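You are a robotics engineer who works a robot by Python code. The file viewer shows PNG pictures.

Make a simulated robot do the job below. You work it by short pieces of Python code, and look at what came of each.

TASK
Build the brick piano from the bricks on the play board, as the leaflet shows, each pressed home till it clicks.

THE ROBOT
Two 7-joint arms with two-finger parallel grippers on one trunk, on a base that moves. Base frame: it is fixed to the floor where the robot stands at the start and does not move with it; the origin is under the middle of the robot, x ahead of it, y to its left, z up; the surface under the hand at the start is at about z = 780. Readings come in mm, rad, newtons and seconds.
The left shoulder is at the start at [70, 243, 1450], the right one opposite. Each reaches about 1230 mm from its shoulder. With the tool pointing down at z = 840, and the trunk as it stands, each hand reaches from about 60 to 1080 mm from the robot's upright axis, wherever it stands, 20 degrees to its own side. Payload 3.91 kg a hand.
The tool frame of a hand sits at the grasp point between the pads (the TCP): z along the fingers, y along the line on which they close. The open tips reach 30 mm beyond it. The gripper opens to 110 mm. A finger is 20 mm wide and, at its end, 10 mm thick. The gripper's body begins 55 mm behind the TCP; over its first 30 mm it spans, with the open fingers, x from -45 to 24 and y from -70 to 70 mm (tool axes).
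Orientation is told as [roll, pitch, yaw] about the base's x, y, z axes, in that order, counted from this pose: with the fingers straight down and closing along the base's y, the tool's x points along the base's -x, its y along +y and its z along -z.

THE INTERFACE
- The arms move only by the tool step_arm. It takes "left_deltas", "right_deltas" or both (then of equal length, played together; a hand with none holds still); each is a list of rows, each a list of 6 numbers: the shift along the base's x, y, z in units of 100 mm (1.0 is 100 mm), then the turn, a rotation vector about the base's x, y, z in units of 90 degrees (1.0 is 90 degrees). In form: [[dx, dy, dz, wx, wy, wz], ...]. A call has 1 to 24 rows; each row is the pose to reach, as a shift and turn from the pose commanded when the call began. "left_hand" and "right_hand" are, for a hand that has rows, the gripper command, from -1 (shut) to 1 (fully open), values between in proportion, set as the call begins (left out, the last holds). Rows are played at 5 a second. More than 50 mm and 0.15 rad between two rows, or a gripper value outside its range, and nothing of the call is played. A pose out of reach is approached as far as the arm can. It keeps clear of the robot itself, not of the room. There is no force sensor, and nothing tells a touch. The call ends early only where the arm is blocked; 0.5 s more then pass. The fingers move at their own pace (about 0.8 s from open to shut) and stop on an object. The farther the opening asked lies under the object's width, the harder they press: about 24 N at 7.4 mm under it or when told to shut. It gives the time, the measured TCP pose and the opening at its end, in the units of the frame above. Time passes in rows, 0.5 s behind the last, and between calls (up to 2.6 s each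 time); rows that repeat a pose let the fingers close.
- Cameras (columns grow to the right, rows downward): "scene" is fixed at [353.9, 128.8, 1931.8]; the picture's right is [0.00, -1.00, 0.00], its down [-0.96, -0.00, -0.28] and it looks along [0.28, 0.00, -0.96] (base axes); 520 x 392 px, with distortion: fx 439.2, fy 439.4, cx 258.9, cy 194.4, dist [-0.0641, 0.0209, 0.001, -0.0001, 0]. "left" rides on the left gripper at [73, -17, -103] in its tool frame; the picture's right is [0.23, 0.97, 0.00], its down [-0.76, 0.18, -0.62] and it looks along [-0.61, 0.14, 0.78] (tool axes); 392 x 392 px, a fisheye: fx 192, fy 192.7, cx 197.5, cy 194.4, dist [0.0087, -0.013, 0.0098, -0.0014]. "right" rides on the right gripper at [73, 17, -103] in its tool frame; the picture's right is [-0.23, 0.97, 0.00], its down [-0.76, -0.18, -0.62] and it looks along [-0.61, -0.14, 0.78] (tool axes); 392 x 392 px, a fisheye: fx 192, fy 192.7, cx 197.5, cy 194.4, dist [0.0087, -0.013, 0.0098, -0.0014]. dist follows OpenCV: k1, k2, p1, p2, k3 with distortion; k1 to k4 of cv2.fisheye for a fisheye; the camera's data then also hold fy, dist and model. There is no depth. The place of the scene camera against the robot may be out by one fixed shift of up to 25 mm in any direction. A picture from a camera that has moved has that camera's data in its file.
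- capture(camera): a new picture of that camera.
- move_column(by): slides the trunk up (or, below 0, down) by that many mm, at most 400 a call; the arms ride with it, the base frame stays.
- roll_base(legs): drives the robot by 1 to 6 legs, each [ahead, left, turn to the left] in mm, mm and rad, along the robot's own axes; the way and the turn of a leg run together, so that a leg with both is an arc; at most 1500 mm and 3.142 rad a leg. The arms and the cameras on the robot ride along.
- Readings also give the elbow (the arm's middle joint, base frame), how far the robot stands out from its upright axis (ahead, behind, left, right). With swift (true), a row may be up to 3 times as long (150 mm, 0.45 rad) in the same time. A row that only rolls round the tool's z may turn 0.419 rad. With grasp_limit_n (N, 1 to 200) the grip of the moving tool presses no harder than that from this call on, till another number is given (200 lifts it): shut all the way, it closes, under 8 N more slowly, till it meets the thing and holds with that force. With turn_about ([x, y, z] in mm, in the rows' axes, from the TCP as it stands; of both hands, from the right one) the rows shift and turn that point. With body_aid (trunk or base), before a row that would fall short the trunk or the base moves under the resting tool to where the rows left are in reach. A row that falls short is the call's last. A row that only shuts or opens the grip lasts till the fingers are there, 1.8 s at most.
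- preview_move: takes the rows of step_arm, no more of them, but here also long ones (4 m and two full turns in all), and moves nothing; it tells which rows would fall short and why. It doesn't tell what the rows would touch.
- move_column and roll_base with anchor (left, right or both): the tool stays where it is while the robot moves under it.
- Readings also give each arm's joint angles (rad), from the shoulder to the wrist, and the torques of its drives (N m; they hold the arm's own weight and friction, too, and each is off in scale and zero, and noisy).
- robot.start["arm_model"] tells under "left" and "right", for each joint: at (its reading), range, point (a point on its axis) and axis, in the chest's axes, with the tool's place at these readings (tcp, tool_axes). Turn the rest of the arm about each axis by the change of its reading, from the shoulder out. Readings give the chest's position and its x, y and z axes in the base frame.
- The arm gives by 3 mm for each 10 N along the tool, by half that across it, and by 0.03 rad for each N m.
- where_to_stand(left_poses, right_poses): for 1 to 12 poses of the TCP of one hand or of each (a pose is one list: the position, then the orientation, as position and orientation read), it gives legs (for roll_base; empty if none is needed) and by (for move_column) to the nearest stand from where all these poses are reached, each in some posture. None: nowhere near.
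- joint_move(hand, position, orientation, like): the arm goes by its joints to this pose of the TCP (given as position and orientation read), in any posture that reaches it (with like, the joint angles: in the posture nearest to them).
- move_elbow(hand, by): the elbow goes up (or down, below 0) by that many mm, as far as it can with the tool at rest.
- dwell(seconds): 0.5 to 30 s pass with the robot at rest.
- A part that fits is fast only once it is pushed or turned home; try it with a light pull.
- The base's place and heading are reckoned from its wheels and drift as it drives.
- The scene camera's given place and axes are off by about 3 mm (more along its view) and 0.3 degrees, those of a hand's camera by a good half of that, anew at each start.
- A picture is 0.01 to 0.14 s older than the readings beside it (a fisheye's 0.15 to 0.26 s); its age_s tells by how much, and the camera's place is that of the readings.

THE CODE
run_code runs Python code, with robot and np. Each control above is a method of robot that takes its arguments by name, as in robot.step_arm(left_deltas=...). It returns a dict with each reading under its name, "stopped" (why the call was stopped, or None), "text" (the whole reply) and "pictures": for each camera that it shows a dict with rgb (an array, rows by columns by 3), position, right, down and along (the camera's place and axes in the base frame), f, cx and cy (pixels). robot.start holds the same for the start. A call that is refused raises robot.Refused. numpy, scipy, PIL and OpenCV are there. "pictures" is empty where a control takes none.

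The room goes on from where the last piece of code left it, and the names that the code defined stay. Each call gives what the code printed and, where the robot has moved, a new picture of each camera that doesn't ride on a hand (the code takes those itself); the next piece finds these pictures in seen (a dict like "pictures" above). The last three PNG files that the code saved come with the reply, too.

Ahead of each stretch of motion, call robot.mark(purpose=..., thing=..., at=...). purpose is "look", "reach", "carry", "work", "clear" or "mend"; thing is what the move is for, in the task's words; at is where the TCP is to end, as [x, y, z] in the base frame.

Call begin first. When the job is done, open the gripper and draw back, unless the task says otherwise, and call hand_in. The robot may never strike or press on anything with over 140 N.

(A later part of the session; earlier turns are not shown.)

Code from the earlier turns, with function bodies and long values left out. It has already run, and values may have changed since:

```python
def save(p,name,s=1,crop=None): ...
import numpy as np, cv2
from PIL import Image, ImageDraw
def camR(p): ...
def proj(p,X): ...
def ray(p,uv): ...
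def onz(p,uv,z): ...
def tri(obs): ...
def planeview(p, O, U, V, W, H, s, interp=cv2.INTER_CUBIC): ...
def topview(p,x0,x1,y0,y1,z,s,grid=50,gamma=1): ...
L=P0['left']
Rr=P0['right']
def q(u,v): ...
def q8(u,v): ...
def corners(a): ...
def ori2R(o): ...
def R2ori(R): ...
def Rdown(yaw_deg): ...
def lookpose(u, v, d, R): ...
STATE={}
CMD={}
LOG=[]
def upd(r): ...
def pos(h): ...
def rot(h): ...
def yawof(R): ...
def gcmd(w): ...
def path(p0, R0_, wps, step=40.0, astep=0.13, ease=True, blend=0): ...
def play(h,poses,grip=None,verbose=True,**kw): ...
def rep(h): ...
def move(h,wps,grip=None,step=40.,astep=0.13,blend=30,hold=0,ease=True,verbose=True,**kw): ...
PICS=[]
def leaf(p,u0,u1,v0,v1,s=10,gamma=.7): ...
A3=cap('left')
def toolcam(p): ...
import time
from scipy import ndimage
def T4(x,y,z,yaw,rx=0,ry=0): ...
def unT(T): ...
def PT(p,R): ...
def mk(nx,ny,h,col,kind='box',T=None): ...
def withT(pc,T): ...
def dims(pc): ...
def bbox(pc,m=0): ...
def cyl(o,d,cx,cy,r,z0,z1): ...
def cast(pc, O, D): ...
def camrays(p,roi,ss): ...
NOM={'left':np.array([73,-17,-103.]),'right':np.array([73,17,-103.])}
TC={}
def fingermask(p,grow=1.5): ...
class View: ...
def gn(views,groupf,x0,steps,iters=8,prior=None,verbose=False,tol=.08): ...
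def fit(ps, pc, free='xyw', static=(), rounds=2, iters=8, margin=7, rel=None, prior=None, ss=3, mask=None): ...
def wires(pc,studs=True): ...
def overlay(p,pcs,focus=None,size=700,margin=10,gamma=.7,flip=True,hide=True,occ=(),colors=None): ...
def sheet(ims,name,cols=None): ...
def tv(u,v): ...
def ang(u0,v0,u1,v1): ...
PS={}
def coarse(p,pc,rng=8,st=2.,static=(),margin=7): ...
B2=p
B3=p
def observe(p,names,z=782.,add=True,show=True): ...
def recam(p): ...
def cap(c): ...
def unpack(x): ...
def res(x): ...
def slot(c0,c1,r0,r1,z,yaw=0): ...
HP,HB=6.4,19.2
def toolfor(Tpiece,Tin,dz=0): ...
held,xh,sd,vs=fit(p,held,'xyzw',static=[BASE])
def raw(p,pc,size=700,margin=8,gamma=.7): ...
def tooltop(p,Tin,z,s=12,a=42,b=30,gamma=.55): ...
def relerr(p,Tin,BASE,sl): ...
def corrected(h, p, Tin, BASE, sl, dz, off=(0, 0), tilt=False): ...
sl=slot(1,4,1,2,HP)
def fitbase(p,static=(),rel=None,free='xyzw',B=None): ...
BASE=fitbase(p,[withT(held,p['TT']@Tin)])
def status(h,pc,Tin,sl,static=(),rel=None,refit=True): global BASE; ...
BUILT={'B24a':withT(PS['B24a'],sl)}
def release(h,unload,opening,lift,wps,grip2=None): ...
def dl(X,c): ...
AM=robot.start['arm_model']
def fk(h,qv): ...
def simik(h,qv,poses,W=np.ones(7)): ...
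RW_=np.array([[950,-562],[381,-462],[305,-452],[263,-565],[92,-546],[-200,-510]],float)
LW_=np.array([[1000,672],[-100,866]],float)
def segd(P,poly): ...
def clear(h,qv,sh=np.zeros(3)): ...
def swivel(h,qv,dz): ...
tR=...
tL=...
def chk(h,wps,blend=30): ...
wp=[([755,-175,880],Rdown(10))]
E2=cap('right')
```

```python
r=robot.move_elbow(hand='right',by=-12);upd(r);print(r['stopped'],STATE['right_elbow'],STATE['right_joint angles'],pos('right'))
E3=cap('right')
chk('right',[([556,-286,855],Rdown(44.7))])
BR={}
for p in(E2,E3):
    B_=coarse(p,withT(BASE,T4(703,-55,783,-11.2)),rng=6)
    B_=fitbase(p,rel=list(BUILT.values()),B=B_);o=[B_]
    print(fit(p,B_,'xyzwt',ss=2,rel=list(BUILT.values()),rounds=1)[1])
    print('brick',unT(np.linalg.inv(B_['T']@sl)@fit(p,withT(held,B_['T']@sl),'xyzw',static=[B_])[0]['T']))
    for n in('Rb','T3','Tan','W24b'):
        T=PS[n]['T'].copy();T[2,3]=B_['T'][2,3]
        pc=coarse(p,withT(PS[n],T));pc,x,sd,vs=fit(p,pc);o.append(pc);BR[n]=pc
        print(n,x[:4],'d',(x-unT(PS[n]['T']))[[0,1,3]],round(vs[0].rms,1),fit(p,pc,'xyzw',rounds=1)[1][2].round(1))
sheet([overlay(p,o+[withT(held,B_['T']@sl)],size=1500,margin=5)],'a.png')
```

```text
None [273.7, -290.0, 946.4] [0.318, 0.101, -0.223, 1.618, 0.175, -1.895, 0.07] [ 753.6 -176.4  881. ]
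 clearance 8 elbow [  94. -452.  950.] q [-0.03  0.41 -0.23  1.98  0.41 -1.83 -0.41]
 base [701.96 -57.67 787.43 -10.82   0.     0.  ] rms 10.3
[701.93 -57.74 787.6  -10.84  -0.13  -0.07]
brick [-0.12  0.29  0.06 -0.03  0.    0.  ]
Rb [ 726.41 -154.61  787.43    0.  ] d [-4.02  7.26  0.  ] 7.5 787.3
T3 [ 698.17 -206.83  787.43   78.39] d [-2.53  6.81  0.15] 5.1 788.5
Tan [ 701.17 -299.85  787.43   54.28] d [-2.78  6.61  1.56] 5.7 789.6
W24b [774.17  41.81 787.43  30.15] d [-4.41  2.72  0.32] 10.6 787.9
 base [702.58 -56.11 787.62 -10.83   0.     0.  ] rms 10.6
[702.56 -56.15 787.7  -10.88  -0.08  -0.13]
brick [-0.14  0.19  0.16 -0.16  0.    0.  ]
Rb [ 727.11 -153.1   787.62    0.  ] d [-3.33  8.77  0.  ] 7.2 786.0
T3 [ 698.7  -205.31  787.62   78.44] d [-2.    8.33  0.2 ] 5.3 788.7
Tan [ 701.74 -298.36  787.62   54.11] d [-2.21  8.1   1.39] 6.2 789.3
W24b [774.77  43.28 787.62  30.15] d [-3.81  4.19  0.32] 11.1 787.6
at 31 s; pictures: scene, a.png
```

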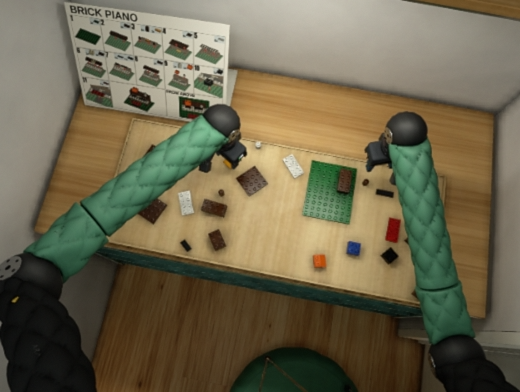

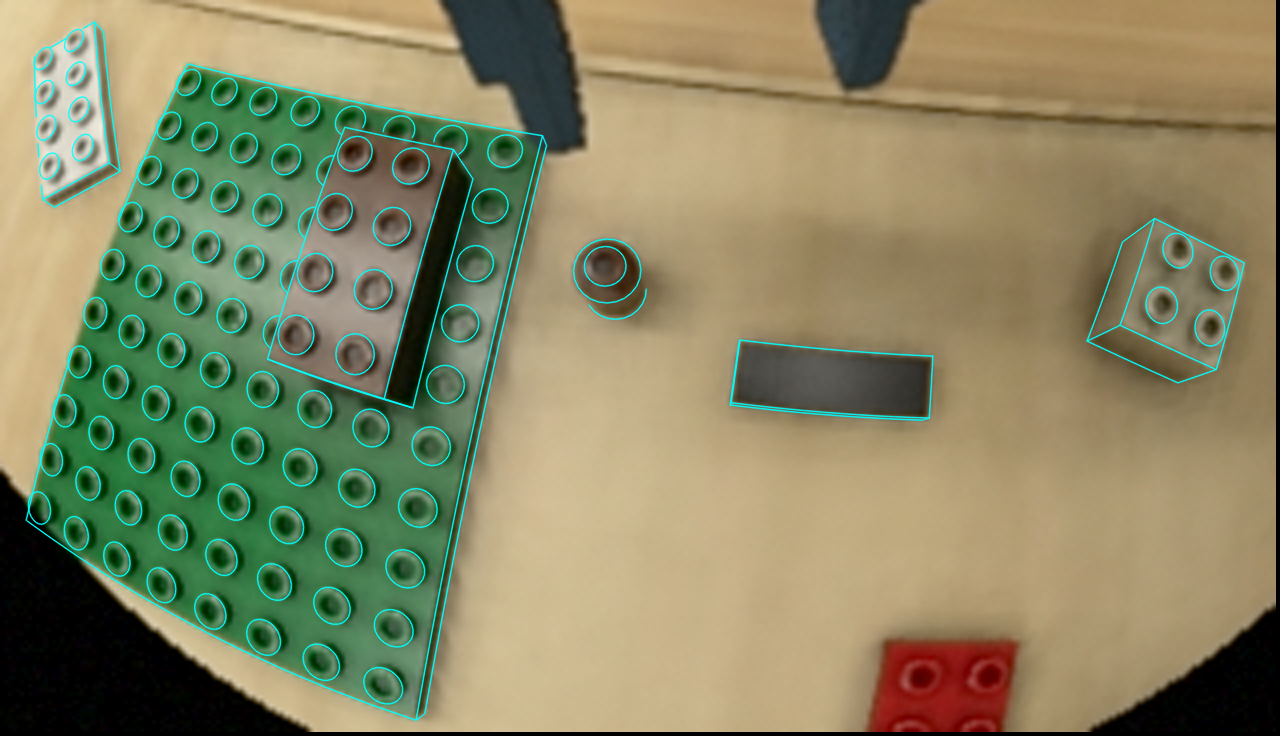

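```python
for n in BR: PS[n]=BR[n]
wp=[([595,-262,862],Rdown(38))]
c=chk('right',wp)
if c>25:
    r=move('right',wp)
    r=robot.move_elbow(hand='right',by=-30);upd(r);print(r['stopped'],STATE['right_elbow'],STATE['right_joint angles'],pos('right'),STATE['stands out'])
    p=E4=cap('right');o=[]
    for n in('B24c','Red','K22','Blue'):
        T=PS[n]['T'].copy();T[:3,3]+=[-2.5,7,7.5]
        pc=coarse(p,withT(PS[n],T),rng=6);pc,x,sd,vs=fit(p,pc,'xyzw');o.append(pc)
        print(n,x[:4],'d',(x-unT(PS[n]['T']))[[0,1,3]],round(vs[0].rms,1));PS[n]=pc
    x=unT(PS['B24c']['T']);chk('right',[([x[0],x[1],822],Rdown(x[3]))])
    sheet([overlay(p,o,size=1200,margin=25)],'a.png')
```

```text
clearance 21 elbow [ 132. -417.  940.] q [ 0.05  0.34 -0.24  1.92  0.36 -1.87 -0.31]
at 31 s; pictures: none, as the robot has not moved
```

```python
wp=[([600,-240,865],Rdown(35))]
c=chk('right',wp)
if c>25:
    r=move('right',wp)
    r=robot.move_elbow(hand='right',by=-30);upd(r);print(r['stopped'],STATE['right_elbow'],STATE['right_joint angles'],pos('right'),STATE['stands out'])
    p=E4=cap('right');o=[]
    for n in('B24c','Red','K22','Blue'):
        T=PS[n]['T'].copy();T[:3,3]+=[-2.5,7,7.5]
        pc=coarse(p,withT(PS[n],T),rng=6);pc,x,sd,vs=fit(p,pc,'xyzw');o.append(pc)
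        print(n,x[:4],'d',(x-unT(PS[n]['T']))[[0,1,3]],round(vs[0].rms,1));PS[n]=pc
    x=unT(PS['B24c']['T']);chk('right',[([x[0],x[1],822],Rdown(x[3]))])
    sheet([overlay(p,o,size=1200,margin=25)],'a.png')
```

```text
clearance 36 elbow [ 140. -398.  934.] q [ 0.07  0.31 -0.26  1.91  0.33 -1.88 -0.26]
right t 32.9 pos [ 598.9 -242.2  866.7] err [-1.1 -2.2  1.7] rerr [ 0. -0.  0.] yaw 35.0 grip 48.5 elbow [131.1, -397.4, 933.4]
None [116.9, -332.8, 916.5] [0.023, 0.178, -0.134, 1.941, 0.194, -1.927, -0.405] [ 599.4 -242.4  867. ] [844.0, 270.0, 642.0, 405.0]
B24c [ 558.47 -282.15  787.91   44.6 ] d [-0.24  7.84 -0.07] 4.9
Red [ 597.12 -221.83  789.81  -13.79] d [-1.17  6.92  0.13] 10.1
K22 [ 527.91 -204.46  788.22  -51.63] d [0.15 7.23 0.43] 7.6
Blue [ 546.95 -109.73  786.91  -11.69] d [ 0.22  7.89 -0.48] 9.1
 clearance 53 elbow [  75. -380.  925.] q [-0.06  0.27 -0.13  1.92  0.26 -1.82 -0.56]
at 34 s; pictures: scene, a.png
```

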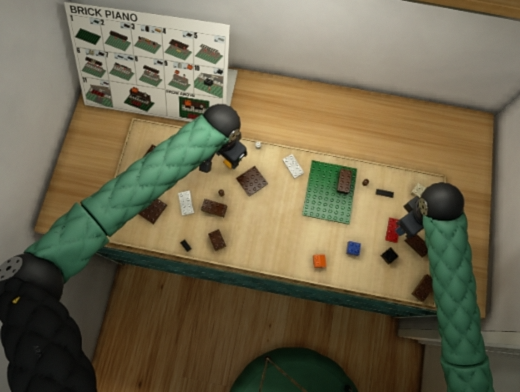

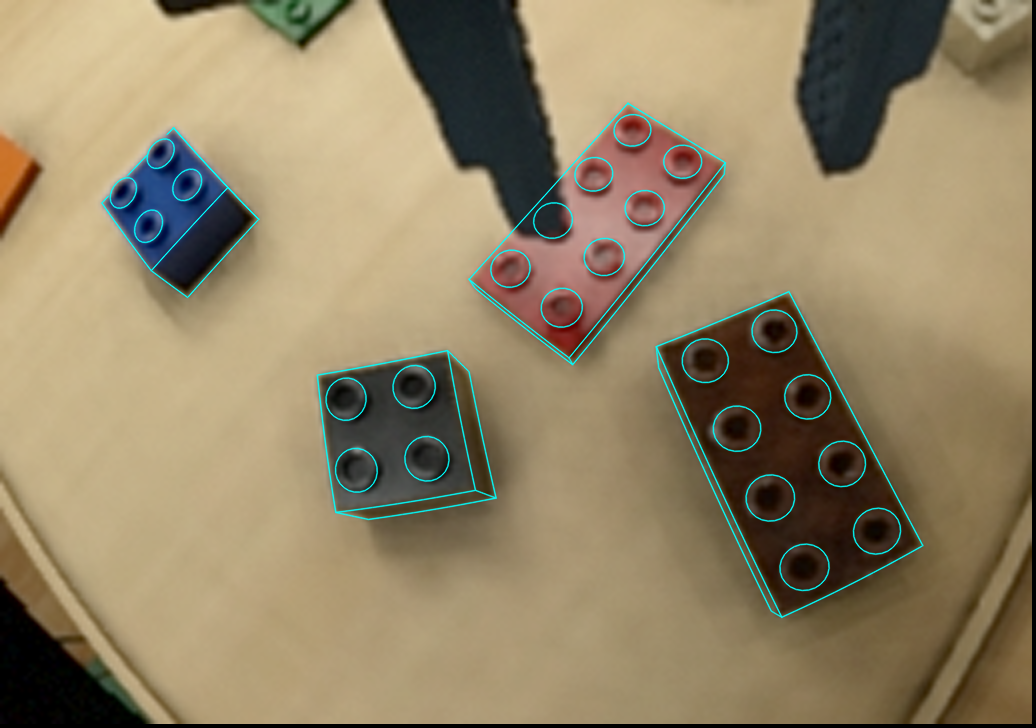

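```python
def toolpic(p):
    o=dict(p);o.update(TC[p['cam']]);return o
def fingers(w,x):
    dx,dy,dz,a,t,gap=x;out=[]
    for sg in(-1,1):
        T=T4(dx,dy+sg*(w/2+gap+t/2),dz+30,0,180,0)
        out.append(mk((a+.1)/8,(t/2+.1)/8,45.,'f%d'%sg,'tile',T))
    return out
_fm=fingermask
FX={}
for h,ps in(('left',[L,B2,B3,A3]),('right',[Rr,E2,E4])):
    fingermask=lambda p,grow=0:np.zeros(p['rgb'].shape[:2],bool)
    x=np.array([0,0,0,9.5,8.,0]);ws=[p['state'][h+'_grip_width'] for p in ps]
    for rnd in range(3):
        vs=[]
        for p,w in zip(ps,ws):
            o=toolpic(p);M=np.zeros((392,392),np.uint8)
            for sg in(-1,1):
                c=np.array([[x[0]+i,x[1]+sg*(w/2+j),x[2]+z] for i in(-10,10) for j in(0,9) for z in(22,30)])
                cv2.fillConvexPoly(M,cv2.convexHull(np.round(proj(o,c)).astype(np.int32)),1)
            vs.append(View(o,fingers(w,x),margin=8,mask=ndimage.distance_transform_edt(M==0)>5))
        x,sd=gn(vs,lambda x,k:fingers(ws[k],x),x,[.3]*6,8)
    fingermask=_fm
    print(h,x,sd,[round(v.rms,1) for v in vs]);FX[h]=x
    sheet([overlay(toolpic(p),fingers(w,x),size=780,margin=6) for p,w in list(zip(ps,ws))[:2]],h+'.png')
```

```text
left [-1.7  -1.84  2.62  9.55  9.37  0.74] [0.07 0.02 0.1  0.04 0.04 0.04] [np.float64(6.9), np.float64(5.7), np.float64(5.4), np.float64(15.2)]
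right [ 1.96 -0.89 -2.06  9.59  9.6   0.52] [0.07 0.02 0.11 0.04 0.04 0.03] [np.float64(4.4), np.float64(10.1), np.float64(10.6)]
at 34 s; pictures: left.png, right.png
```

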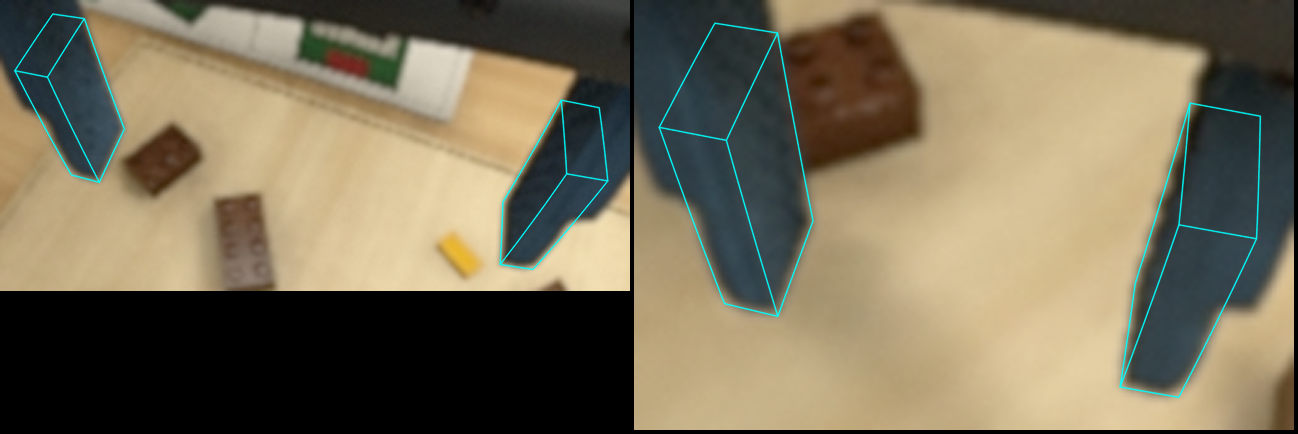

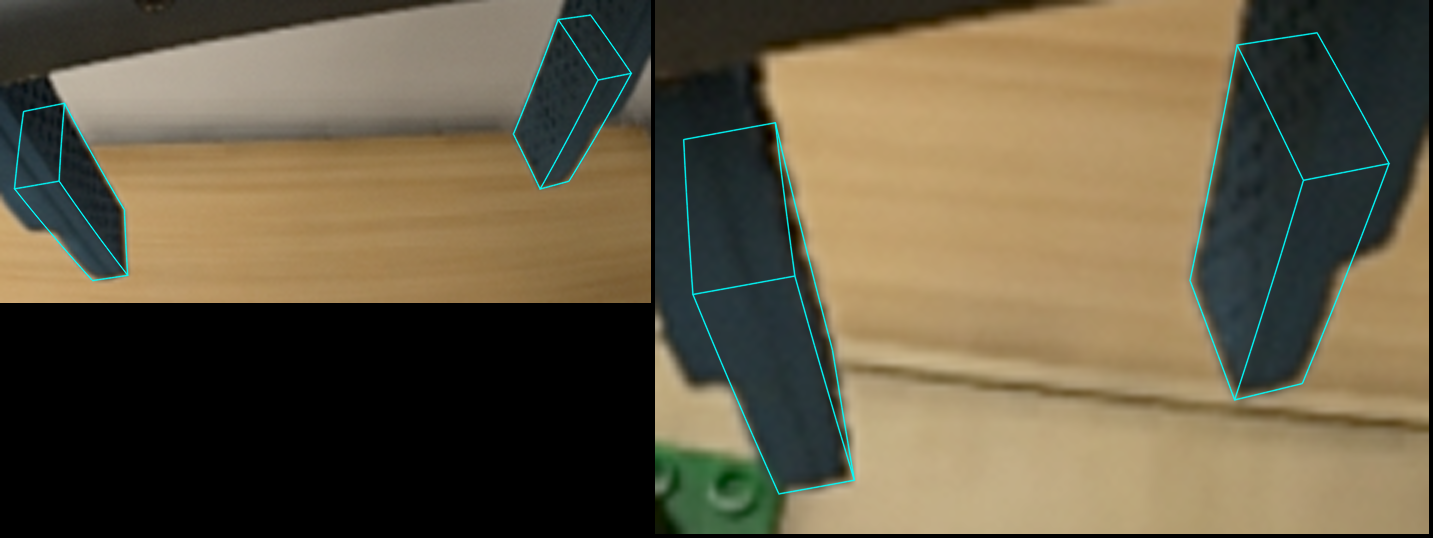

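```python
for h in TC: TC[h]['position']=NOM[h]-FX[h][:3]
for p in PICS+[L,Rr]:
    if p['cam']!='scene': recam(p)
ZB=786.
for n in PS: PS[n]['T'][2,3]=ZB
BASE['T'][2,3]=ZB
def see(p,n,free='xyzw',static=(),rng=4,show=True):
    pc=coarse(p,PS[n],rng=rng,static=static) if rng else PS[n]
    pc,x,sd,vs=fit(p,pc,free,static=static)
    if show: print(' ',n,x[:4],'d',(x-unT(PS[n]['T']))[:4],'sd',sd[:4],'rms %.1f'%vs[0].rms)
    return pc
def nearyaw(y,ref,per): return y+per*np.round((ref-y)/per)
def grasppose(p,pc,yaw,tip,xoff=0,yoff=0):
    R=Rdown(yaw);want=pc['T'][:3,3]+[0,0,tip+30]+R[:,0]*xoff+R[:,1]*yoff
    return p['cmd'][0]+want-p['TT'][:3,3],Rdown(yaw+yawof(p['cmd'][1])-yawof(p['TT'][:3,:3]))
def F(v): return [float(round(a,1)) for a in v]
def intool(p,pc): 
    T=np.linalg.inv(p['TT'])@pc['T'];return T
def shut(h,n,static=(),free='xyzw'):
    move(h,[(CMD[h][0],None)],grip=0)
    p=cap(h);T=PS[n]['T'].copy();t=p['TT'];d=(T[:3,3]-t[:3,3])@t[:3,1];T[:3,3]-=d*t[:3,1]
    pc,x,sd,vs=fit(p,withT(PS[n],T),free,static=static);Tin=intool(p,pc)
    print('  in tool',unT(Tin)[:4],'tip %.1f'%(Tin[2,3]-30),'sd',sd[:4],'rms %.1f'%vs[0].rms)
    return p,pc,Tin
PS['B24c']=see(E4,'B24c');x=unT(PS['B24c']['T'])
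pt,Rt=grasppose(E4,PS['B24c'],x[3],7)
robot.mark(purpose='reach',thing='brown 2x4 brick',at=F(pt))
move('right',[(pt+[0,0,32],Rt),(pt,Rt)],step=25,blend=12)
p=cap('right');PS['B24c']=see(p,'B24c');e=unT(intool(p,PS['B24c']));print(e)
if abs(e[1])<5 and abs(e[0])<5 and 35<e[2]<41:
    p,held,Tin=shut('right','B24c')
sheet([overlay(p,[held if STATE['right_grip_width']<40 else PS['B24c']],size=600,margin=20)],'a.png')
```

```text
B24c [ 559.6  -280.3   785.74   44.61] d [ 1.13  1.85 -0.26  0.  ] sd [0.06 0.05 0.22 0.12] rms 4.9
right t 35.4 pos [ 560.8 -280.5  819.9] err [ 0.6 -2.6 -0.8] rerr [ 0.01  0.   -0.  ] yaw 44.7 grip 48.5 elbow [71.6, -376.4, 925.2]
  B24c [ 558.15 -280.64  784.1    44.28] d [-1.45 -0.33 -1.64 -0.32] sd [0.09 0.07 0.18 0.12] rms 8.1
[   2.05    1.55   35.81 -179.53  179.66   -0.11]
right t 36.4 pos [ 560.1 -280.7  821.8] err [-0.1 -2.8  1.1] rerr [ 0.01  0.   -0.  ] yaw 44.8 grip 30.9 elbow [72.6, -379.7, 928.2]
  in tool [  2.18  -0.07  32.39 179.05] tip 2.4 sd [0.14 0.1  0.25 0.2 ] rms 8.0
at 36 s; pictures: scene, a.png
```

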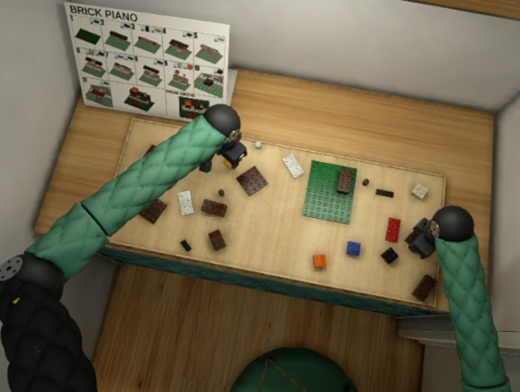

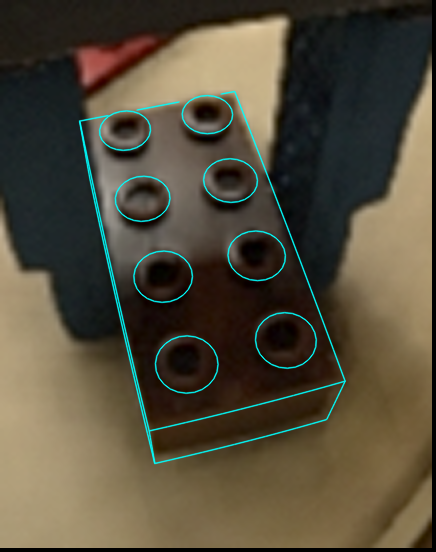

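```python
def hullmask(p,pcs,m=0):
    M=np.zeros(p['rgb'].shape[:2],np.uint8)
    for pc in pcs:
        X=bbox(pc,m);c=(X-p['position'])@camR(p).T
        if (c[:,2]/np.linalg.norm(c,axis=1)).min()<.1: continue
        cv2.fillConvexPoly(M,cv2.convexHull(np.round(proj(p,X)*16).astype(np.int32)),1,shift=4)
    return M>0
LOOSE=[n for n in PS if n not in('base','B24a')]
def othersmask(p,n,pc):
    M=hullmask(p,[PS[k] for k in LOOSE if k!=n]+[BASE],4)
    core=ndimage.binary_erosion(hullmask(p,[pc]),iterations=3)
    return ndimage.binary_dilation(M,iterations=2)&~core
def see(p,n,free='xyzw',static=(),rng=4,show=True,pc0=None):
    pc=pc0 or PS[n]
    if rng: pc=coarse(p,pc,rng=rng,static=static)
    pc,x,sd,vs=fit(p,pc,free,static=static,mask=othersmask(p,n,pc))
    if show: print(' ',n,x[:4],'d',(x-unT(PS[n]['T']))[:4],'sd',sd[:4],'rms %.1f'%vs[0].rms)
    return pc
Pa,Pb=PICS[-2:]
for n in('Red','K22'): PS[n]=see(E4,n)
for p in(Pa,Pb):
    print(p['TT'][:3,3])
    for n in('B24c','K22','B24d'):
        pc=see(p,n,rng=8 if n=='B24d' else 2);print(unT(intool(p,pc))[:4])
sheet([tooltop(p,intool(Pa,PS['B24c']),19.2,8,55) for p in(Pa,Pb)]+[cv2.resize(Pb['rgb'][::-1,::-1],(880,880))],'a.png')
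```

```text
Red [ 598.22 -219.97  787.7   -13.8 ] d [ 1.1   1.86  1.7  -0.01] sd [0.07 0.05 0.18 0.08] rms 10.1
  K22 [ 529.01 -202.65  786.28  -51.62] d [1.1  1.81 0.28 0.01] sd [0.04 0.12 0.25 0.18] rms 7.6
[ 560.8 -280.5  819.9]
  B24c [ 558.08 -280.65  784.31   44.31] d [-0.08 -0.02  0.21  0.02] sd [0.09 0.06 0.17 0.11] rms 7.6
[   2.11    1.6    35.6  -179.56]
  K22 [ 527.93 -201.86  782.96  -51.47] d [-1.08  0.79 -3.32  0.14] sd [0.04 0.13 0.14 0.17] rms 8.1
[-31.94  78.77  37.47 -83.78]
  B24d [ 445.51 -286.71  784.38  -39.21] d [ 0.63  9.52 -1.62  0.56] sd [0.1  0.08 0.24 0.15] rms 5.9
[ 86.32  76.54  35.8  -96.04]
[ 560.1 -280.7  821.8]
  B24c [ 559.24 -281.2   788.07   45.23] d [ 1.09 -0.57  3.97  0.95] sd [0.12 0.09 0.23 0.16] rms 8.0
[  0.99   0.04  33.73 179.57]
  K22 [ 527.68 -201.63  786.44  -51.94] d [-1.33  1.02  0.16 -0.32] sd [0.04 0.12 0.14 0.17] rms 8.8
[-32.68  78.73  35.87 -83.25]
  B24d [ 446.58 -287.81  788.17  -38.73] d [1.7  8.42 2.17 1.04] sd [0.11 0.08 0.26 0.18] rms 6.7
[ 85.59  74.75  33.99 -96.47]
at 36 s; pictures: a.png
```

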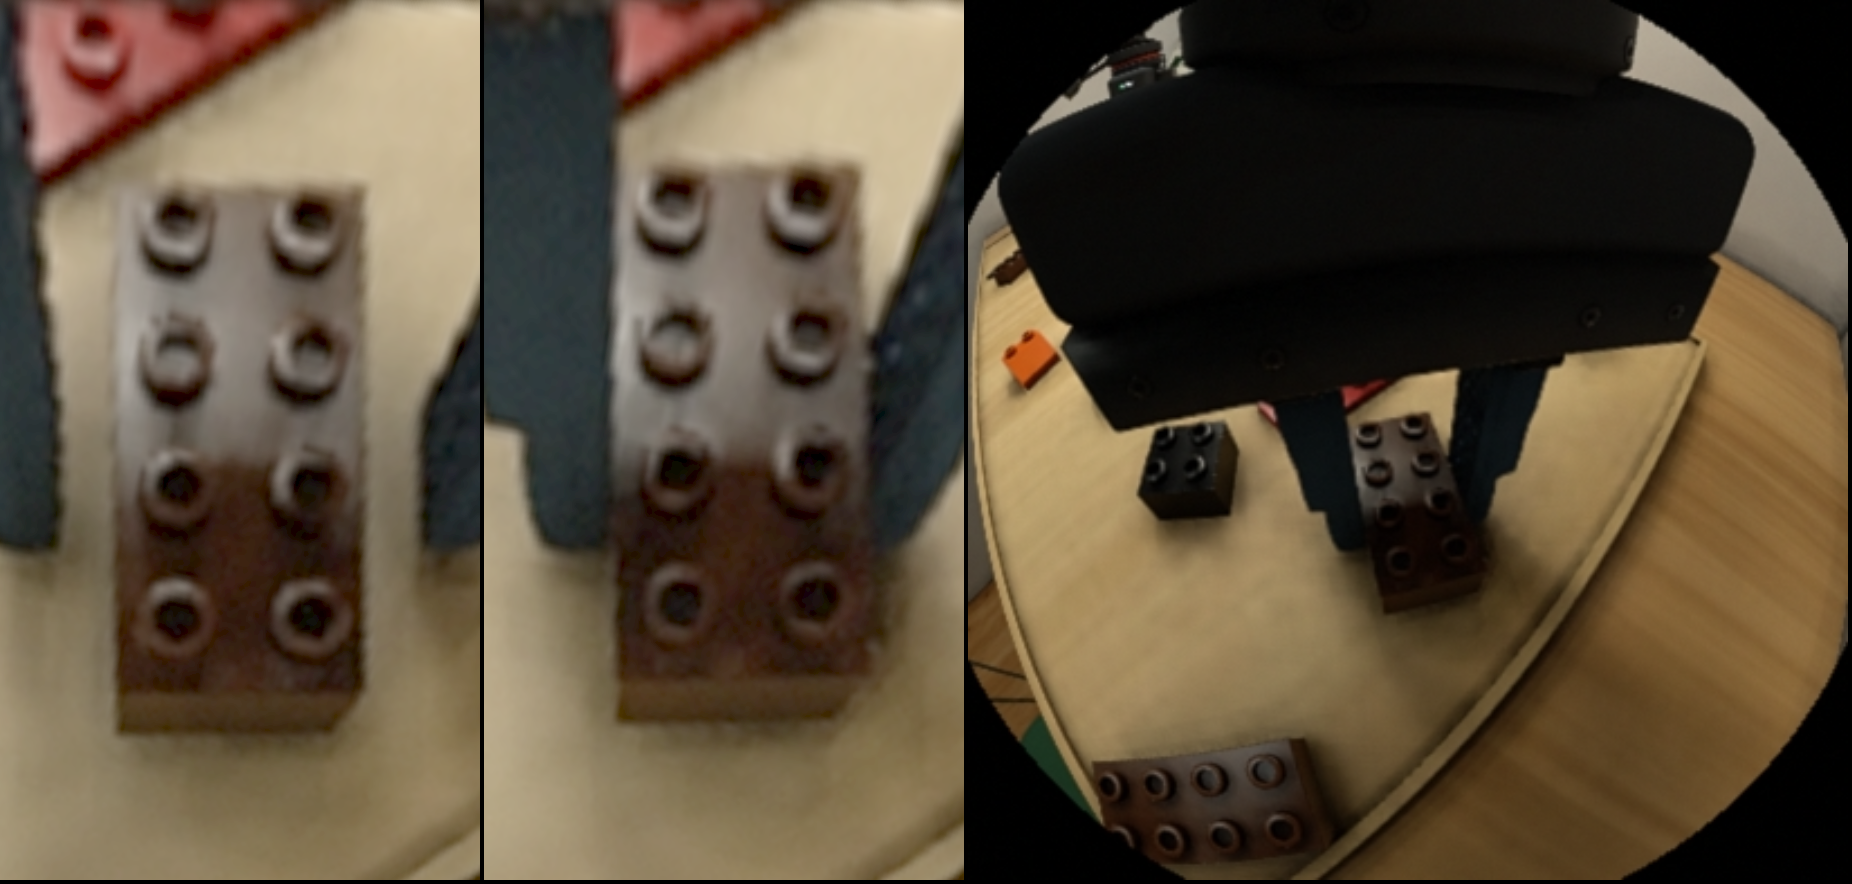

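```python
held=see(Pb,'B24c',rng=0);Tin=intool(Pb,held);PS['B24d']=see(Pb,'B24d',rng=8);PS['B24d']['T'][2,3]=ZB
BF={'left':T4(705,-56,ZB,-11.2),'right':T4(703.5,-55.5,ZB,-10.85)}
def W(rel=None): return [withT(r,BASE['T']@r['T']) for r in(BUILT.values() if rel is None else rel)]
def carry(h,n,Tin,sl,dz=10,off=(0,0),lift=50,over=35,via=()):
    global BASE
    BASE=withT(BASE,BF[h])
    pt,Rt=toolfor(BF[h]@sl@T4(off[0],off[1],0,0),Tin,dz)
    p0=CMD[h][0];zc=max(p0[2]+lift,pt[2]+over)
    wps=[(np.r_[p0[:2],min(zc,p0[2]+max(lift,zc-p0[2]-10))],None)]+list(via)+[(pt+[0,0,over],Rt),(pt,Rt)]
    if chk(h,wps)<15: raise Exception('clearance')
    if n in LOOSE: LOOSE.remove(n)
    robot.mark(purpose='carry',thing=NAME[n],at=F(pt-[0,0,dz]))
    move(h,wps,blend=30)
    return look(h,n,Tin,sl,rng=4)
def look(h,n,Tin,sl,rng=0,seen=True):
    global BASE
    p=cap(h);H=withT(PS[n],p['TT']@Tin)
    if rng: BASE=coarse(p,BASE,static=[H],rng=rng)
    BASE=fitbase(p,[H],list(BUILT.values()));p['base']=BASE['T'].copy()
    e=relerr(p,Tin,BASE,sl)[0];print(' hand-rel',e)
    if seen:
        H2,x,sd,vs=fit(p,H,'xyzw',static=[BASE]+W());p['seen']=unT(np.linalg.inv(BASE['T']@sl)@H2['T'])
        print(' seen-rel',p['seen'][:4],'sd',sd[:4],'rms %.1f'%vs[0].rms)
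    p['e']=e
    return p
def show(p,n,Tin,name='a.png',size=800,margin=30):
    H=withT(PS[n],p['TT']@Tin);B=withT(BASE,p['base'])
    sheet([overlay(p,[B]+[withT(r,B['T']@r['T']) for r in BUILT.values()]+[H],[H],size=size,margin=margin,colors=[(0,255,255)]*(1+len(BUILT))+[(255,255,0)])],name)
def align(h,n,p,Tin,sl,dz=5.5,off=(0,0),tilt=False):
    pt,Rt=corrected(h,p,Tin,withT(BASE,p['base']),sl,dz,off,tilt);print(' shift',pt-CMD[h][0])
    move(h,[(pt,Rt)],step=10)
    return look(h,n,Tin,sl)
NAME=dict(B24a='brown 2x4 brick',B24b='brown 2x4 brick',B24c='brown 2x4 brick',B24d='brown 2x4 brick',B23a='brown 2x3 brick',B23b='brown 2x3 brick',P44a='brown 4x4 plate',P44b='brown 4x4 plate',W24a='white 2x4 plate',W24b='white 2x4 plate',Ra='brown round brick',Rb='brown round brick',RW='white round brick',Y='yellow 1x2 tile',T2='black 1x2 tile',T3='black 1x3 tile',Tan='tan 2x2 brick',Red='red 2x4 plate',K22='black 2x2 brick',Or='orange slope brick')
sl=slot(5,8,1,2,HP)
p=carry('right','B24c',Tin,sl,dz=11,off=(-6,0))
show(p,'B24c',Tin)
```

```text
B24c [ 555.23 -283.27  793.47   42.42] d [-2.92 -2.64  9.37 -1.87] sd [0.18 0.13 0.35 0.26] rms 8.7
  B24d [ 446.58 -287.81  788.17  -38.73] d [1.7  8.42 2.17 1.04] sd [0.11 0.08 0.26 0.18] rms 6.7
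 clearance 55 elbow [ 177. -141.  928.] q [ 0.13 -0.18 -0.13  1.68 -0.17 -1.83  0.26]
right t 39.1 pos [663.7 -85.1 832.7] err [-1.4 -3.   1. ] rerr [ 0. -0.  0.] yaw -8.4 grip 30.9 elbow [178.2, -186.3, 922.6]
 base [702.52 -55.18 785.62 -10.93   0.     0.  ] rms 9.9
 hand-rel [-5.8  -3.45 12.35  0.17 -0.17  0.05]
 seen-rel [-1.25 -4.77  6.84  3.29] sd [0.35 0.21 0.61 0.39] rms 2.8
at 39 s; pictures: scene, a.png
```

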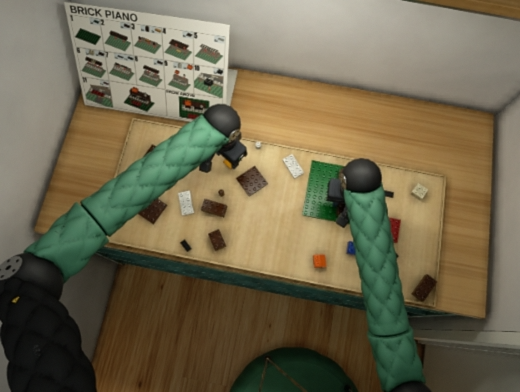

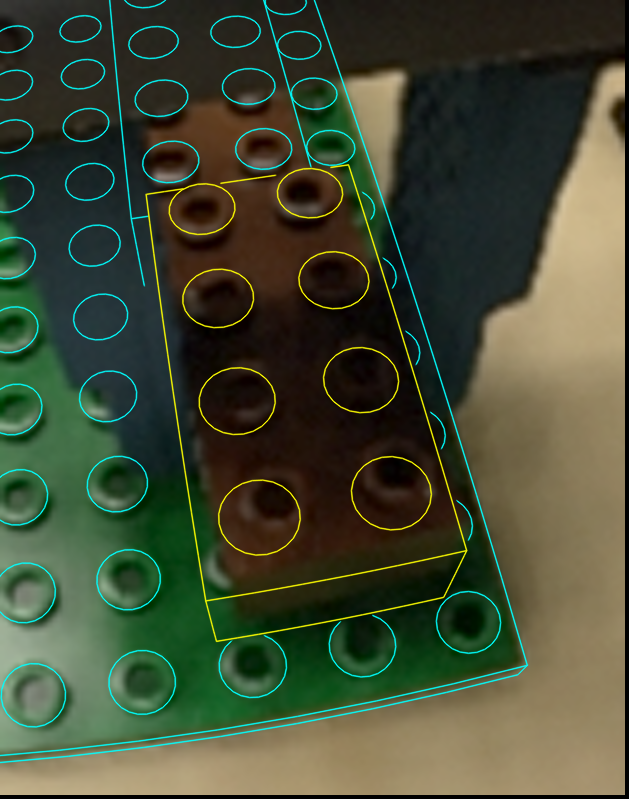

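```python
LOOSE.append('B24c');_B=BASE
held=see(Pb,'B24c',rng=0,pc0=withT(PS['B24c'],T4(559.2,-281.2,788,45.2)));Tin=intool(Pb,held);LOOSE.remove('B24c')
print(unT(Tin))
p=look('right','B24c',Tin,sl)
show(p,'B24c',Tin)
```

```text
B24c [ 559.45 -281.28  787.96   45.57] d [ 1.29 -0.65  3.87  1.29] sd [0.12 0.08 0.22 0.15] rms 7.8
[  0.91  -0.15  33.83 179.24 179.66  -0.06]
 base [702.64 -55.13 785.5  -10.9    0.     0.  ] rms 9.2
 hand-rel [-1.48 -4.89  6.96  3.3  -0.17  0.06]
 seen-rel [-1.33 -4.84  6.88  3.29] sd [0.39 0.22 0.66 0.42] rms 2.6
at 39 s; pictures: a.png
```

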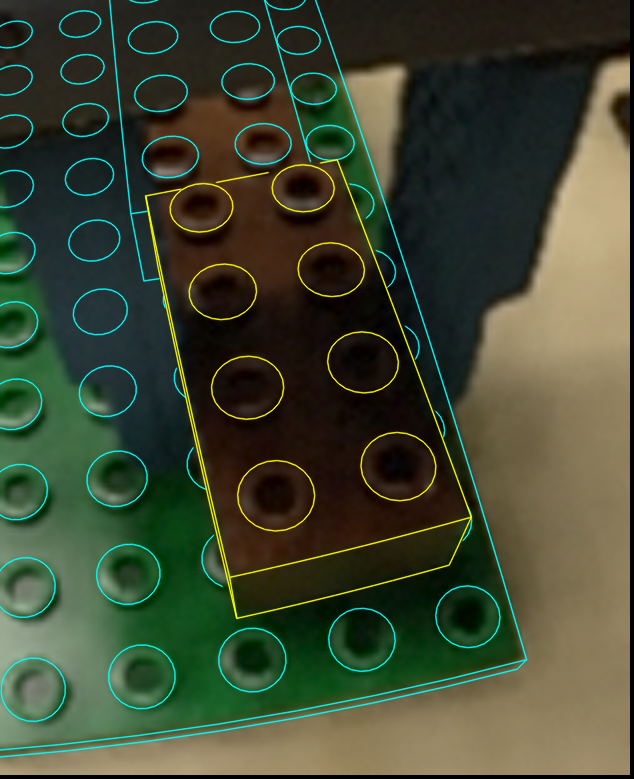

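```python
p=align('right','B24c',p,Tin,sl,dz=5.5,off=(-.6,0))
```

```text
shift [ 1.78  4.58 -1.46]
right t 39.6 pos [667.6 -79.8 830.6] err [ 0.7 -2.2  0.3] rerr [ 0. -0. -0.] yaw -11.9 grip 30.9 elbow [178.7, -178.8, 924.5]
 base [705.37 -54.67 786.05 -12.13   0.     0.  ] rms 9.9
 hand-rel [-0.55 -0.59  4.31  1.03 -0.23  0.06]
 seen-rel [-0.77 -0.44  5.02  0.83] sd [0.36 0.22 0.64 0.39] rms 2.6
at 40 s; pictures: scene
```

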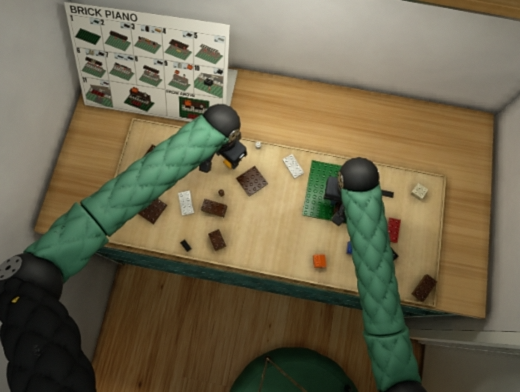

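```python
p=align('right','B24c',p,Tin,sl,dz=5.5,off=(-.4,0))
```

```text
shift [0.27 0.53 1.19]
right t 40.1 pos [665.2 -78.5 833.6] err [-2.  -1.5  2.1] rerr [-0.   -0.01  0.  ] yaw -12.8 grip 30.9 elbow [174.6, -175.2, 921.0]
 base [702.95 -54.45 787.89 -11.61   0.     0.  ] rms 8.8
 hand-rel [-0.88  0.7   5.47 -0.4  -0.35 -0.22]
 seen-rel [-0.83  0.83  5.67 -0.6 ] sd [0.38 0.26 0.64 0.45] rms 2.2
at 40 s; pictures: scene
```

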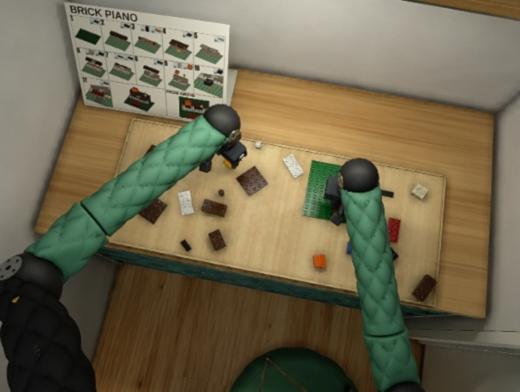

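```python
p=look('right','B24c',Tin,sl);print(p['age_s'],p['raw']['position'],PICS[-2]['raw']['position'])
```

```text
base [702.94 -54.46 787.91 -11.63   0.     0.  ] rms 9.6
 hand-rel [-0.86  0.71  5.45 -0.39 -0.35 -0.22]
 seen-rel [-0.85  0.83  5.66 -0.59] sd [0.33 0.22 0.57 0.38] rms 2.5
0.216 [600.3 -46.4 935.2] [600.3 -46.4 935.2]
at 40 s; pictures: none, as the robot has not moved
```

```python
_cap2=cap
def cap(c,wait=.5):
    time.sleep(wait);return _cap2(c)
SEAT={}
def press(h,n,p,Tin,sl,over,off=(0,0),tilt=False,seen=True):
    pt,Rt=corrected(h,p,Tin,withT(BASE,p['base']),sl,0,off,tilt);SEAT[h]=pt.copy()
    z0=CMD[h][0][2]-pt[2];t0=np.array(STATE[h+'_joint torques'])
    zs=[min(z0,5.),3.]+list(np.linspace(3,-over,int(np.ceil((3+over)/4))+1)[1:])
    robot.mark(purpose='work',thing=NAME[n],at=F(pt))
    play(h,[(pt+[0,0,z],Rt) for z in zs])
    print(' dtorque',np.array(STATE[h+'_joint torques'])-t0)
    return look(h,n,Tin,sl,seen=seen)
p=press('right','B24c',p,Tin,sl,13,off=(-.2,0))
show(p,'B24c',Tin,size=600)
```

```text
right t 41.6 pos [667.  -79.3 827.6] err [-0.7 -1.4 14.6] rerr [-0.   -0.01  0.01] yaw -12.0 grip 31.3 elbow [178.1, -175.9, 923.4]
 dtorque [-15.92   0.74  -0.21 -11.43   0.52   1.59  -0.06]
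 base [704.24 -55.31 783.07 -10.78   0.     0.  ] rms 9.7
 hand-rel [-0.83  1.33  4.29 -0.49 -0.35 -0.22]
 seen-rel [-0.9   1.48  4.68 -0.76] sd [0.39 0.25 0.69 0.42] rms 2.7
at 42 s; pictures: scene, a.png
```

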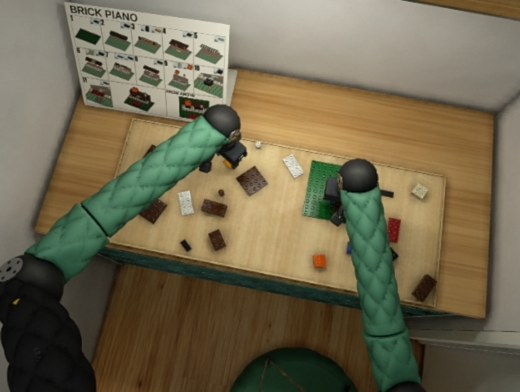

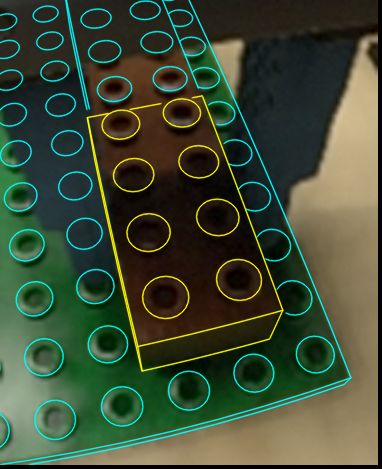

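```python
robot.mark(purpose='mend',thing='brown 2x4 brick',at=F(SEAT['right']))
Rt=CMD['right'][1]
move('right',[(SEAT['right']+[0,0,6.5],Rt)],step=10)
p=look('right','B24c',Tin,sl)
```

```text
right t 42.5 pos [669.1 -76.1 833.9] err [1.4 1.8 1.4] rerr [-0.   -0.01  0.  ] yaw -12.4 grip 30.9 elbow [179.0, -172.9, 927.0]
 base [703.99 -54.24 787.47 -10.75   0.     0.  ] rms 10.5
 hand-rel [ 1.06  3.85  6.19 -0.86 -0.4  -0.22]
 seen-rel [ 1.09  3.89  8.06 -1.75] sd [0.36 0.23 0.63 0.39] rms 3.0
at 42 s; pictures: scene
```

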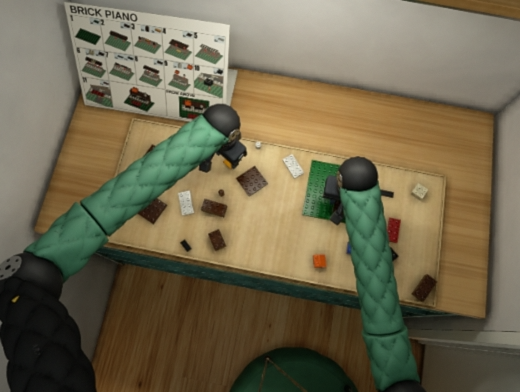

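```python
np.set_printoptions(precision=3)
for h,c,s in LOG[-8:]:
    qv=s[h+'_joint angles'];t=fk(h,qv)[0]
    print(c[0].round(1),'read',(s[h+'_position']-c[0]).round(1),'fk',(t-c[0]).round(1),np.array(qv),s['chest position'],s['chest axes'][0],s['chest axes'][1],s[h+'_joint torques'][:4])
t,R,pts,axs=fk('right',STATE['right_joint angles']);J=np.vstack([np.cross(axs,(t-pts)/1000).T,axs.T]);print(J[:3]);print(np.linalg.pinv(J)[:,:3].T)
np.set_printoptions(precision=2)
```

```text
[ 600. -240.  865.] read [-1.1 -2.2  1.7] fk [-8.  -3.9  6.2] [ 0.049  0.309 -0.244  1.943  0.328 -1.888 -0.258] [11.1, 0.6, 1450.8] [1.0, 0.0001, -0.0074] [-0.0001, 1.0, -0.0007] [20.35, 10.54, 4.97, 11.23]
[ 560.2 -277.9  820.7] read [ 0.6 -2.6 -0.8] fk [-4.7 -3.2  3.2] [-0.068  0.26  -0.126  1.934  0.264 -1.815 -0.565] [11.2, 0.8, 1450.9] [1.0, -0.0001, -0.0075] [0.0001, 1.0, -0.0008] [13.33, 12.21, 3.8, 11.41]
[ 560.2 -277.9  820.7] read [-0.1 -2.8  1.1] fk [-5.  -4.1  4.1] [-0.068  0.262 -0.127  1.936  0.262 -1.817 -0.565] [10.7, 0.7, 1450.9] [1.0, 0.0, -0.0072] [0.0, 1.0, -0.0008] [14.78, 13.15, 4.48, 10.61]
[665.1 -82.1 831.7] read [-1.4 -3.   1. ] fk [-7.  -4.8  6.3] [ 0.133 -0.091 -0.206  1.712 -0.061 -1.85   0.346] [12.7, 3.2, 1449.7] [1.0, 0.0001, -0.0081] [-0.0001, 1.0, -0.002] [22.22, 1.4, -4.12, 12.95]
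[666.9 -77.6 830.3] read [ 0.7 -2.2  0.3] fk [-7.3 -5.3  6.1] [ 0.134 -0.11  -0.195  1.702 -0.082 -1.848  0.391] [12.6, 4.8, 1449.6] [1.0, -0.0001, -0.0082] [0.0001, 1.0, -0.0027] [23.51, -1.09, -4.63, 11.96]
[667.2 -77.  831.5] read [-2.  -1.5  2.1] fk [-7.8 -4.2  6.3] [ 0.131 -0.115 -0.194  1.707 -0.089 -1.843  0.405] [12.4, 4.5, 1449.6] [1.0, 0.0, -0.0081] [0.0, 1.0, -0.0024] [23.76, 1.04, -4.76, 12.61]
[667.7 -77.9 813. ] read [-0.7 -1.4 14.6] fk [-5.2 -4.1 17.9] [ 0.136 -0.112 -0.194  1.688 -0.086 -1.833  0.396] [7.1, 4.2, 1449.8] [1.0, 0.0, -0.0052] [0.0, 1.0, -0.0025] [7.84, 1.78, -4.97, 1.18]
[667.7 -77.9 832.5] read [1.4 1.8 1.4] fk [-7.5 -2.   7.2] [ 0.134 -0.115 -0.197  1.707 -0.089 -1.847  0.4  ] [11.9, 4.0, 1448.3] [1.0, 0.0, -0.0084] [0.0, 1.0, -0.0026] [22.49, 0.93, -4.55, 11.88]
[[ 0.61   0.022  0.091  0.089 -0.034  0.187  0.   ]
 [-0.    -0.683 -0.5   -0.024  0.18   0.035 -0.   ]
 [ 0.59  -0.162 -0.046  0.49   0.     0.003  0.   ]]
[[ 1.792 -0.118  0.374 -2.166  0.226  0.408 -0.103]
 [ 0.162 -0.956 -0.936 -0.6   -0.789  0.181  0.875]
 [ 0.379 -0.131 -0.063  1.546 -0.09  -1.942 -0.078]]
at 42 s; pictures: none, as the robot has not moved
```

```python
p=look('right','B24c',Tin,sl,seen=False)
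p=align('right','B24c',p,Tin,sl,dz=5.7,off=(-.3,0))
r=robot.dwell(seconds=1.);upd(r);rep('right')
p=look('right','B24c',Tin,sl,seen=False)
```

```text
base [704.59 -54.31 788.1  -11.04   0.     0.  ] rms 8.1
 hand-rel [ 0.6   3.64  5.56 -0.57 -0.4  -0.22]
 shift [-1.58 -3.39  0.14]
right t 43.0 pos [666.7 -81.9 835. ] err [ 0.6 -0.7  2.4] rerr [-0.   -0.01  0.  ] yaw -11.8 grip 30.9 elbow [176.8, -178.2, 923.0]
 base [704.96 -57.36 786.12 -10.81   0.     0.  ] rms 8.7
 hand-rel [-1.69  0.54  8.64 -0.23 -0.4  -0.28]
 seen-rel [-1.24  0.4   9.55 -1.15] sd [0.37 0.26 0.68 0.47] rms 2.5
right t 44.0 pos [666.6 -81.8 835. ] err [ 0.5 -0.6  2.4] rerr [-0.   -0.01  0.  ] yaw -11.8 grip 30.9 elbow [176.8, -178.2, 923.0]
 base [705.45 -55.83 786.43 -10.99   0.     0.  ] rms 9.7
 hand-rel [-1.89 -1.08  8.33 -0.05 -0.4  -0.28]
at 44 s; pictures: scene
```

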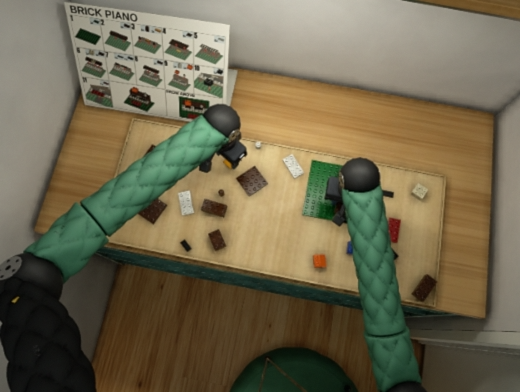

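```python
_last={'t':STATE['clock']}
def cap(c,wait=True):
    if wait and c!='scene' and STATE['clock']!=_last['t']:
        upd(robot.dwell(seconds=.5));_last['t']=STATE['clock']
    return _cap2(c)
p=align('right','B24c',p,Tin,sl,dz=5.7,off=(-.3,0))
```

```text
shift [ 1.76  0.76 -2.63]
right t 44.6 pos [667.6 -80.4 831.6] err [-0.3  0.1  1.6] rerr [-0.   -0.01 -0.  ] yaw -11.8 grip 30.9 elbow [177.0, -178.0, 923.3]
 base [705.11 -54.54 786.27 -10.92   0.     0.  ] rms 8.2
 hand-rel [-0.74 -0.69  5.39 -0.12 -0.4  -0.28]
 seen-rel [-0.93 -0.6   7.77 -0.98] sd [0.43 0.28 0.75 0.47] rms 2.3
at 45 s; pictures: scene
```

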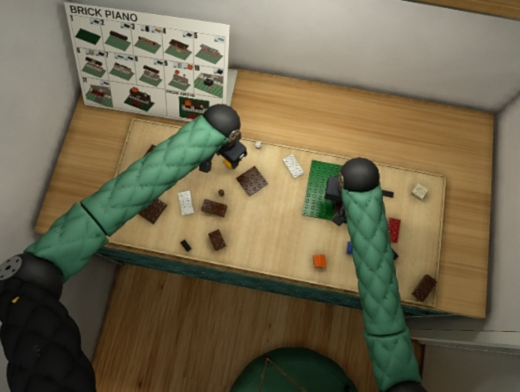

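```python
def box(im,pc,s,a,b):
    x,y,_=dims(pc);cv2.rectangle(im,(int((b-y)*s),int((a-x)*s)),(int((b+y)*s),int((a+x)*s)),(0,255,255),1);return im
idx=[q_ for q_ in PICS if q_['cam']=='right' and 'base' in q_]
sheet([box(tooltop(q_,Tin,19.2,9,45,25,.5),held,9,45,25) for q_ in(Pb,idx[1],p)],'a.png')
```

```text
at 45 s; pictures: a.png
```

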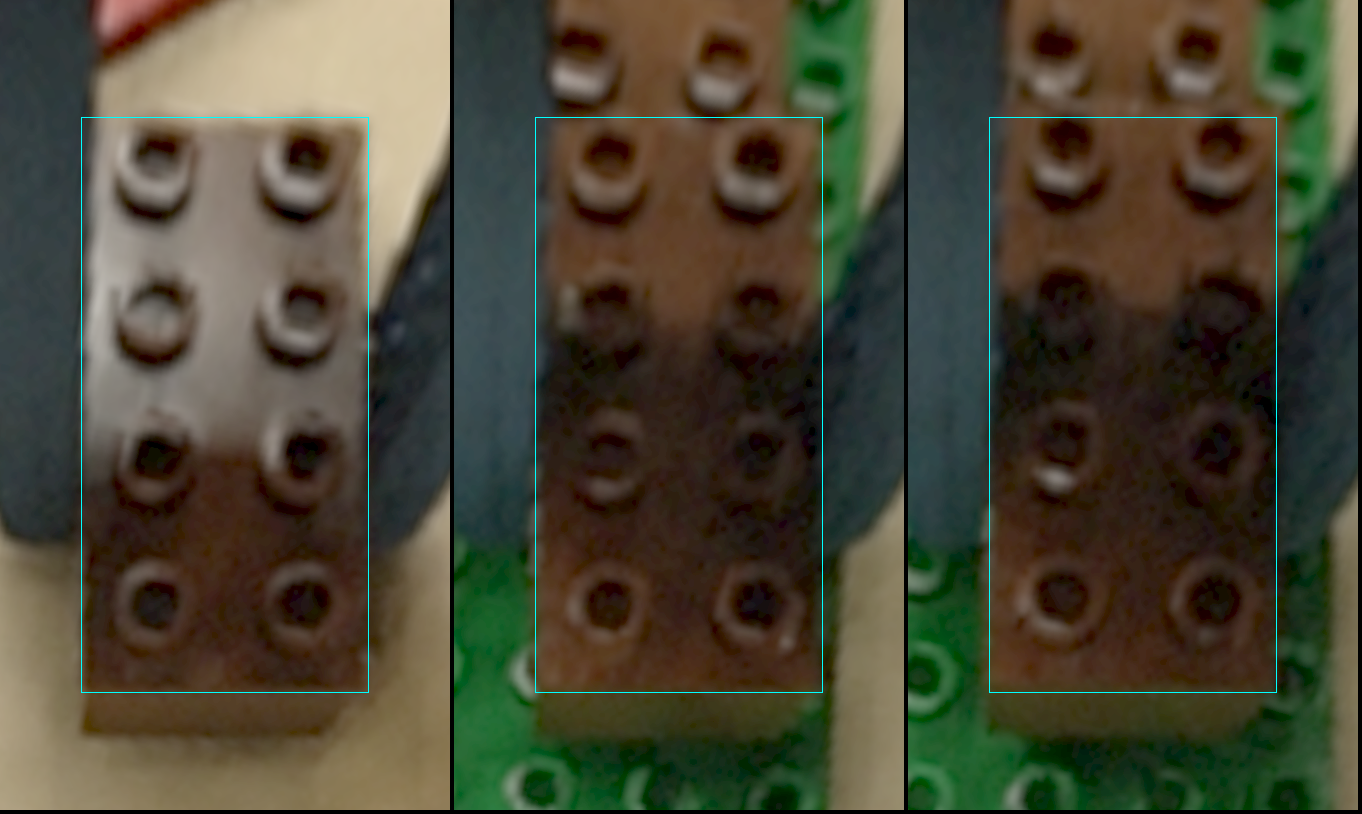

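```python
e=p['seen'].copy();e[3]=-.65;e[4:]=p['e'][4:]
Tin=np.linalg.inv(p['TT'])@p['base']@sl@T4(*e);print(unT(Tin))
p=align('right','B24c',p,Tin,sl,dz=5.6,off=(-.3,0))
if np.hypot(p['e'][0]+.2,p['e'][1])<.6 and abs(p['e'][3])<.6:
    p=press('right','B24c',p,Tin,sl,4,off=(-.2,0))
```

```text
[  1.08  -0.07  31.45 179.77 179.65  -0.06]
 shift [ 0.73  0.48 -2.17]
right t 45.6 pos [665.7 -82.9 830. ] err [-2.9 -2.9  2.2] rerr [-0. -0. -0.] yaw -11.3 grip 30.9 elbow [177.8, -179.7, 920.8]
 base [703.52 -56.75 785.66 -10.95   0.     0.  ] rms 9.6
 hand-rel [-1.05 -0.96  6.69 -0.1  -0.46 -0.11]
 seen-rel [-1.   -1.    6.6  -0.49] sd [0.34 0.22 0.57 0.38] rms 2.7
at 46 s; pictures: scene
```

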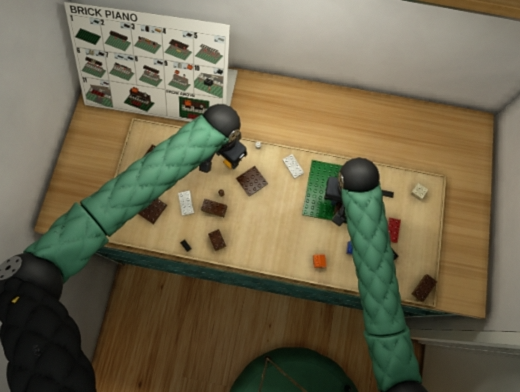

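```python
p=align('right','B24c',p,Tin,sl,dz=5.2,off=(-.3,0))
if np.hypot(p['e'][0]+.2,p['e'][1])<.6 and abs(p['e'][3])<.6:
    p=press('right','B24c',p,Tin,sl,4,off=(-.2,0))
```

```text
shift [ 0.92  0.8  -1.49]
right t 46.5 pos [667.6 -80.6 828.9] err [-1.9 -1.4  2.5] rerr [-0. -0. -0.] yaw -11.3 grip 30.9 elbow [177.8, -179.7, 920.8]
 base [704.14 -55.6  785.82 -10.98   0.     0.  ] rms 9.5
 hand-rel [-0.08  0.28  5.03 -0.07 -0.46 -0.11]
 seen-rel [-0.1   0.28  5.08 -0.45] sd [0.33 0.2  0.56 0.35] rms 2.5
right t 48.2 pos [668.  -81.7 829.5] err [-1.3 -2.2 12.2] rerr [-0.   -0.   -0.01] yaw -11.3 grip 30.9 elbow [181.9, -179.5, 925.5]
 dtorque [-10.46   0.4    2.53  -5.21   0.21   0.79  -0.24]
 base [704.55 -56.44 787.19 -11.02   0.     0.  ] rms 9.8
 hand-rel [ 0.    0.17  4.46 -0.03 -0.35  0.01]
 seen-rel [-0.04  0.17  4.56 -0.44] sd [0.31 0.2  0.54 0.34] rms 2.6
at 49 s; pictures: scene
```

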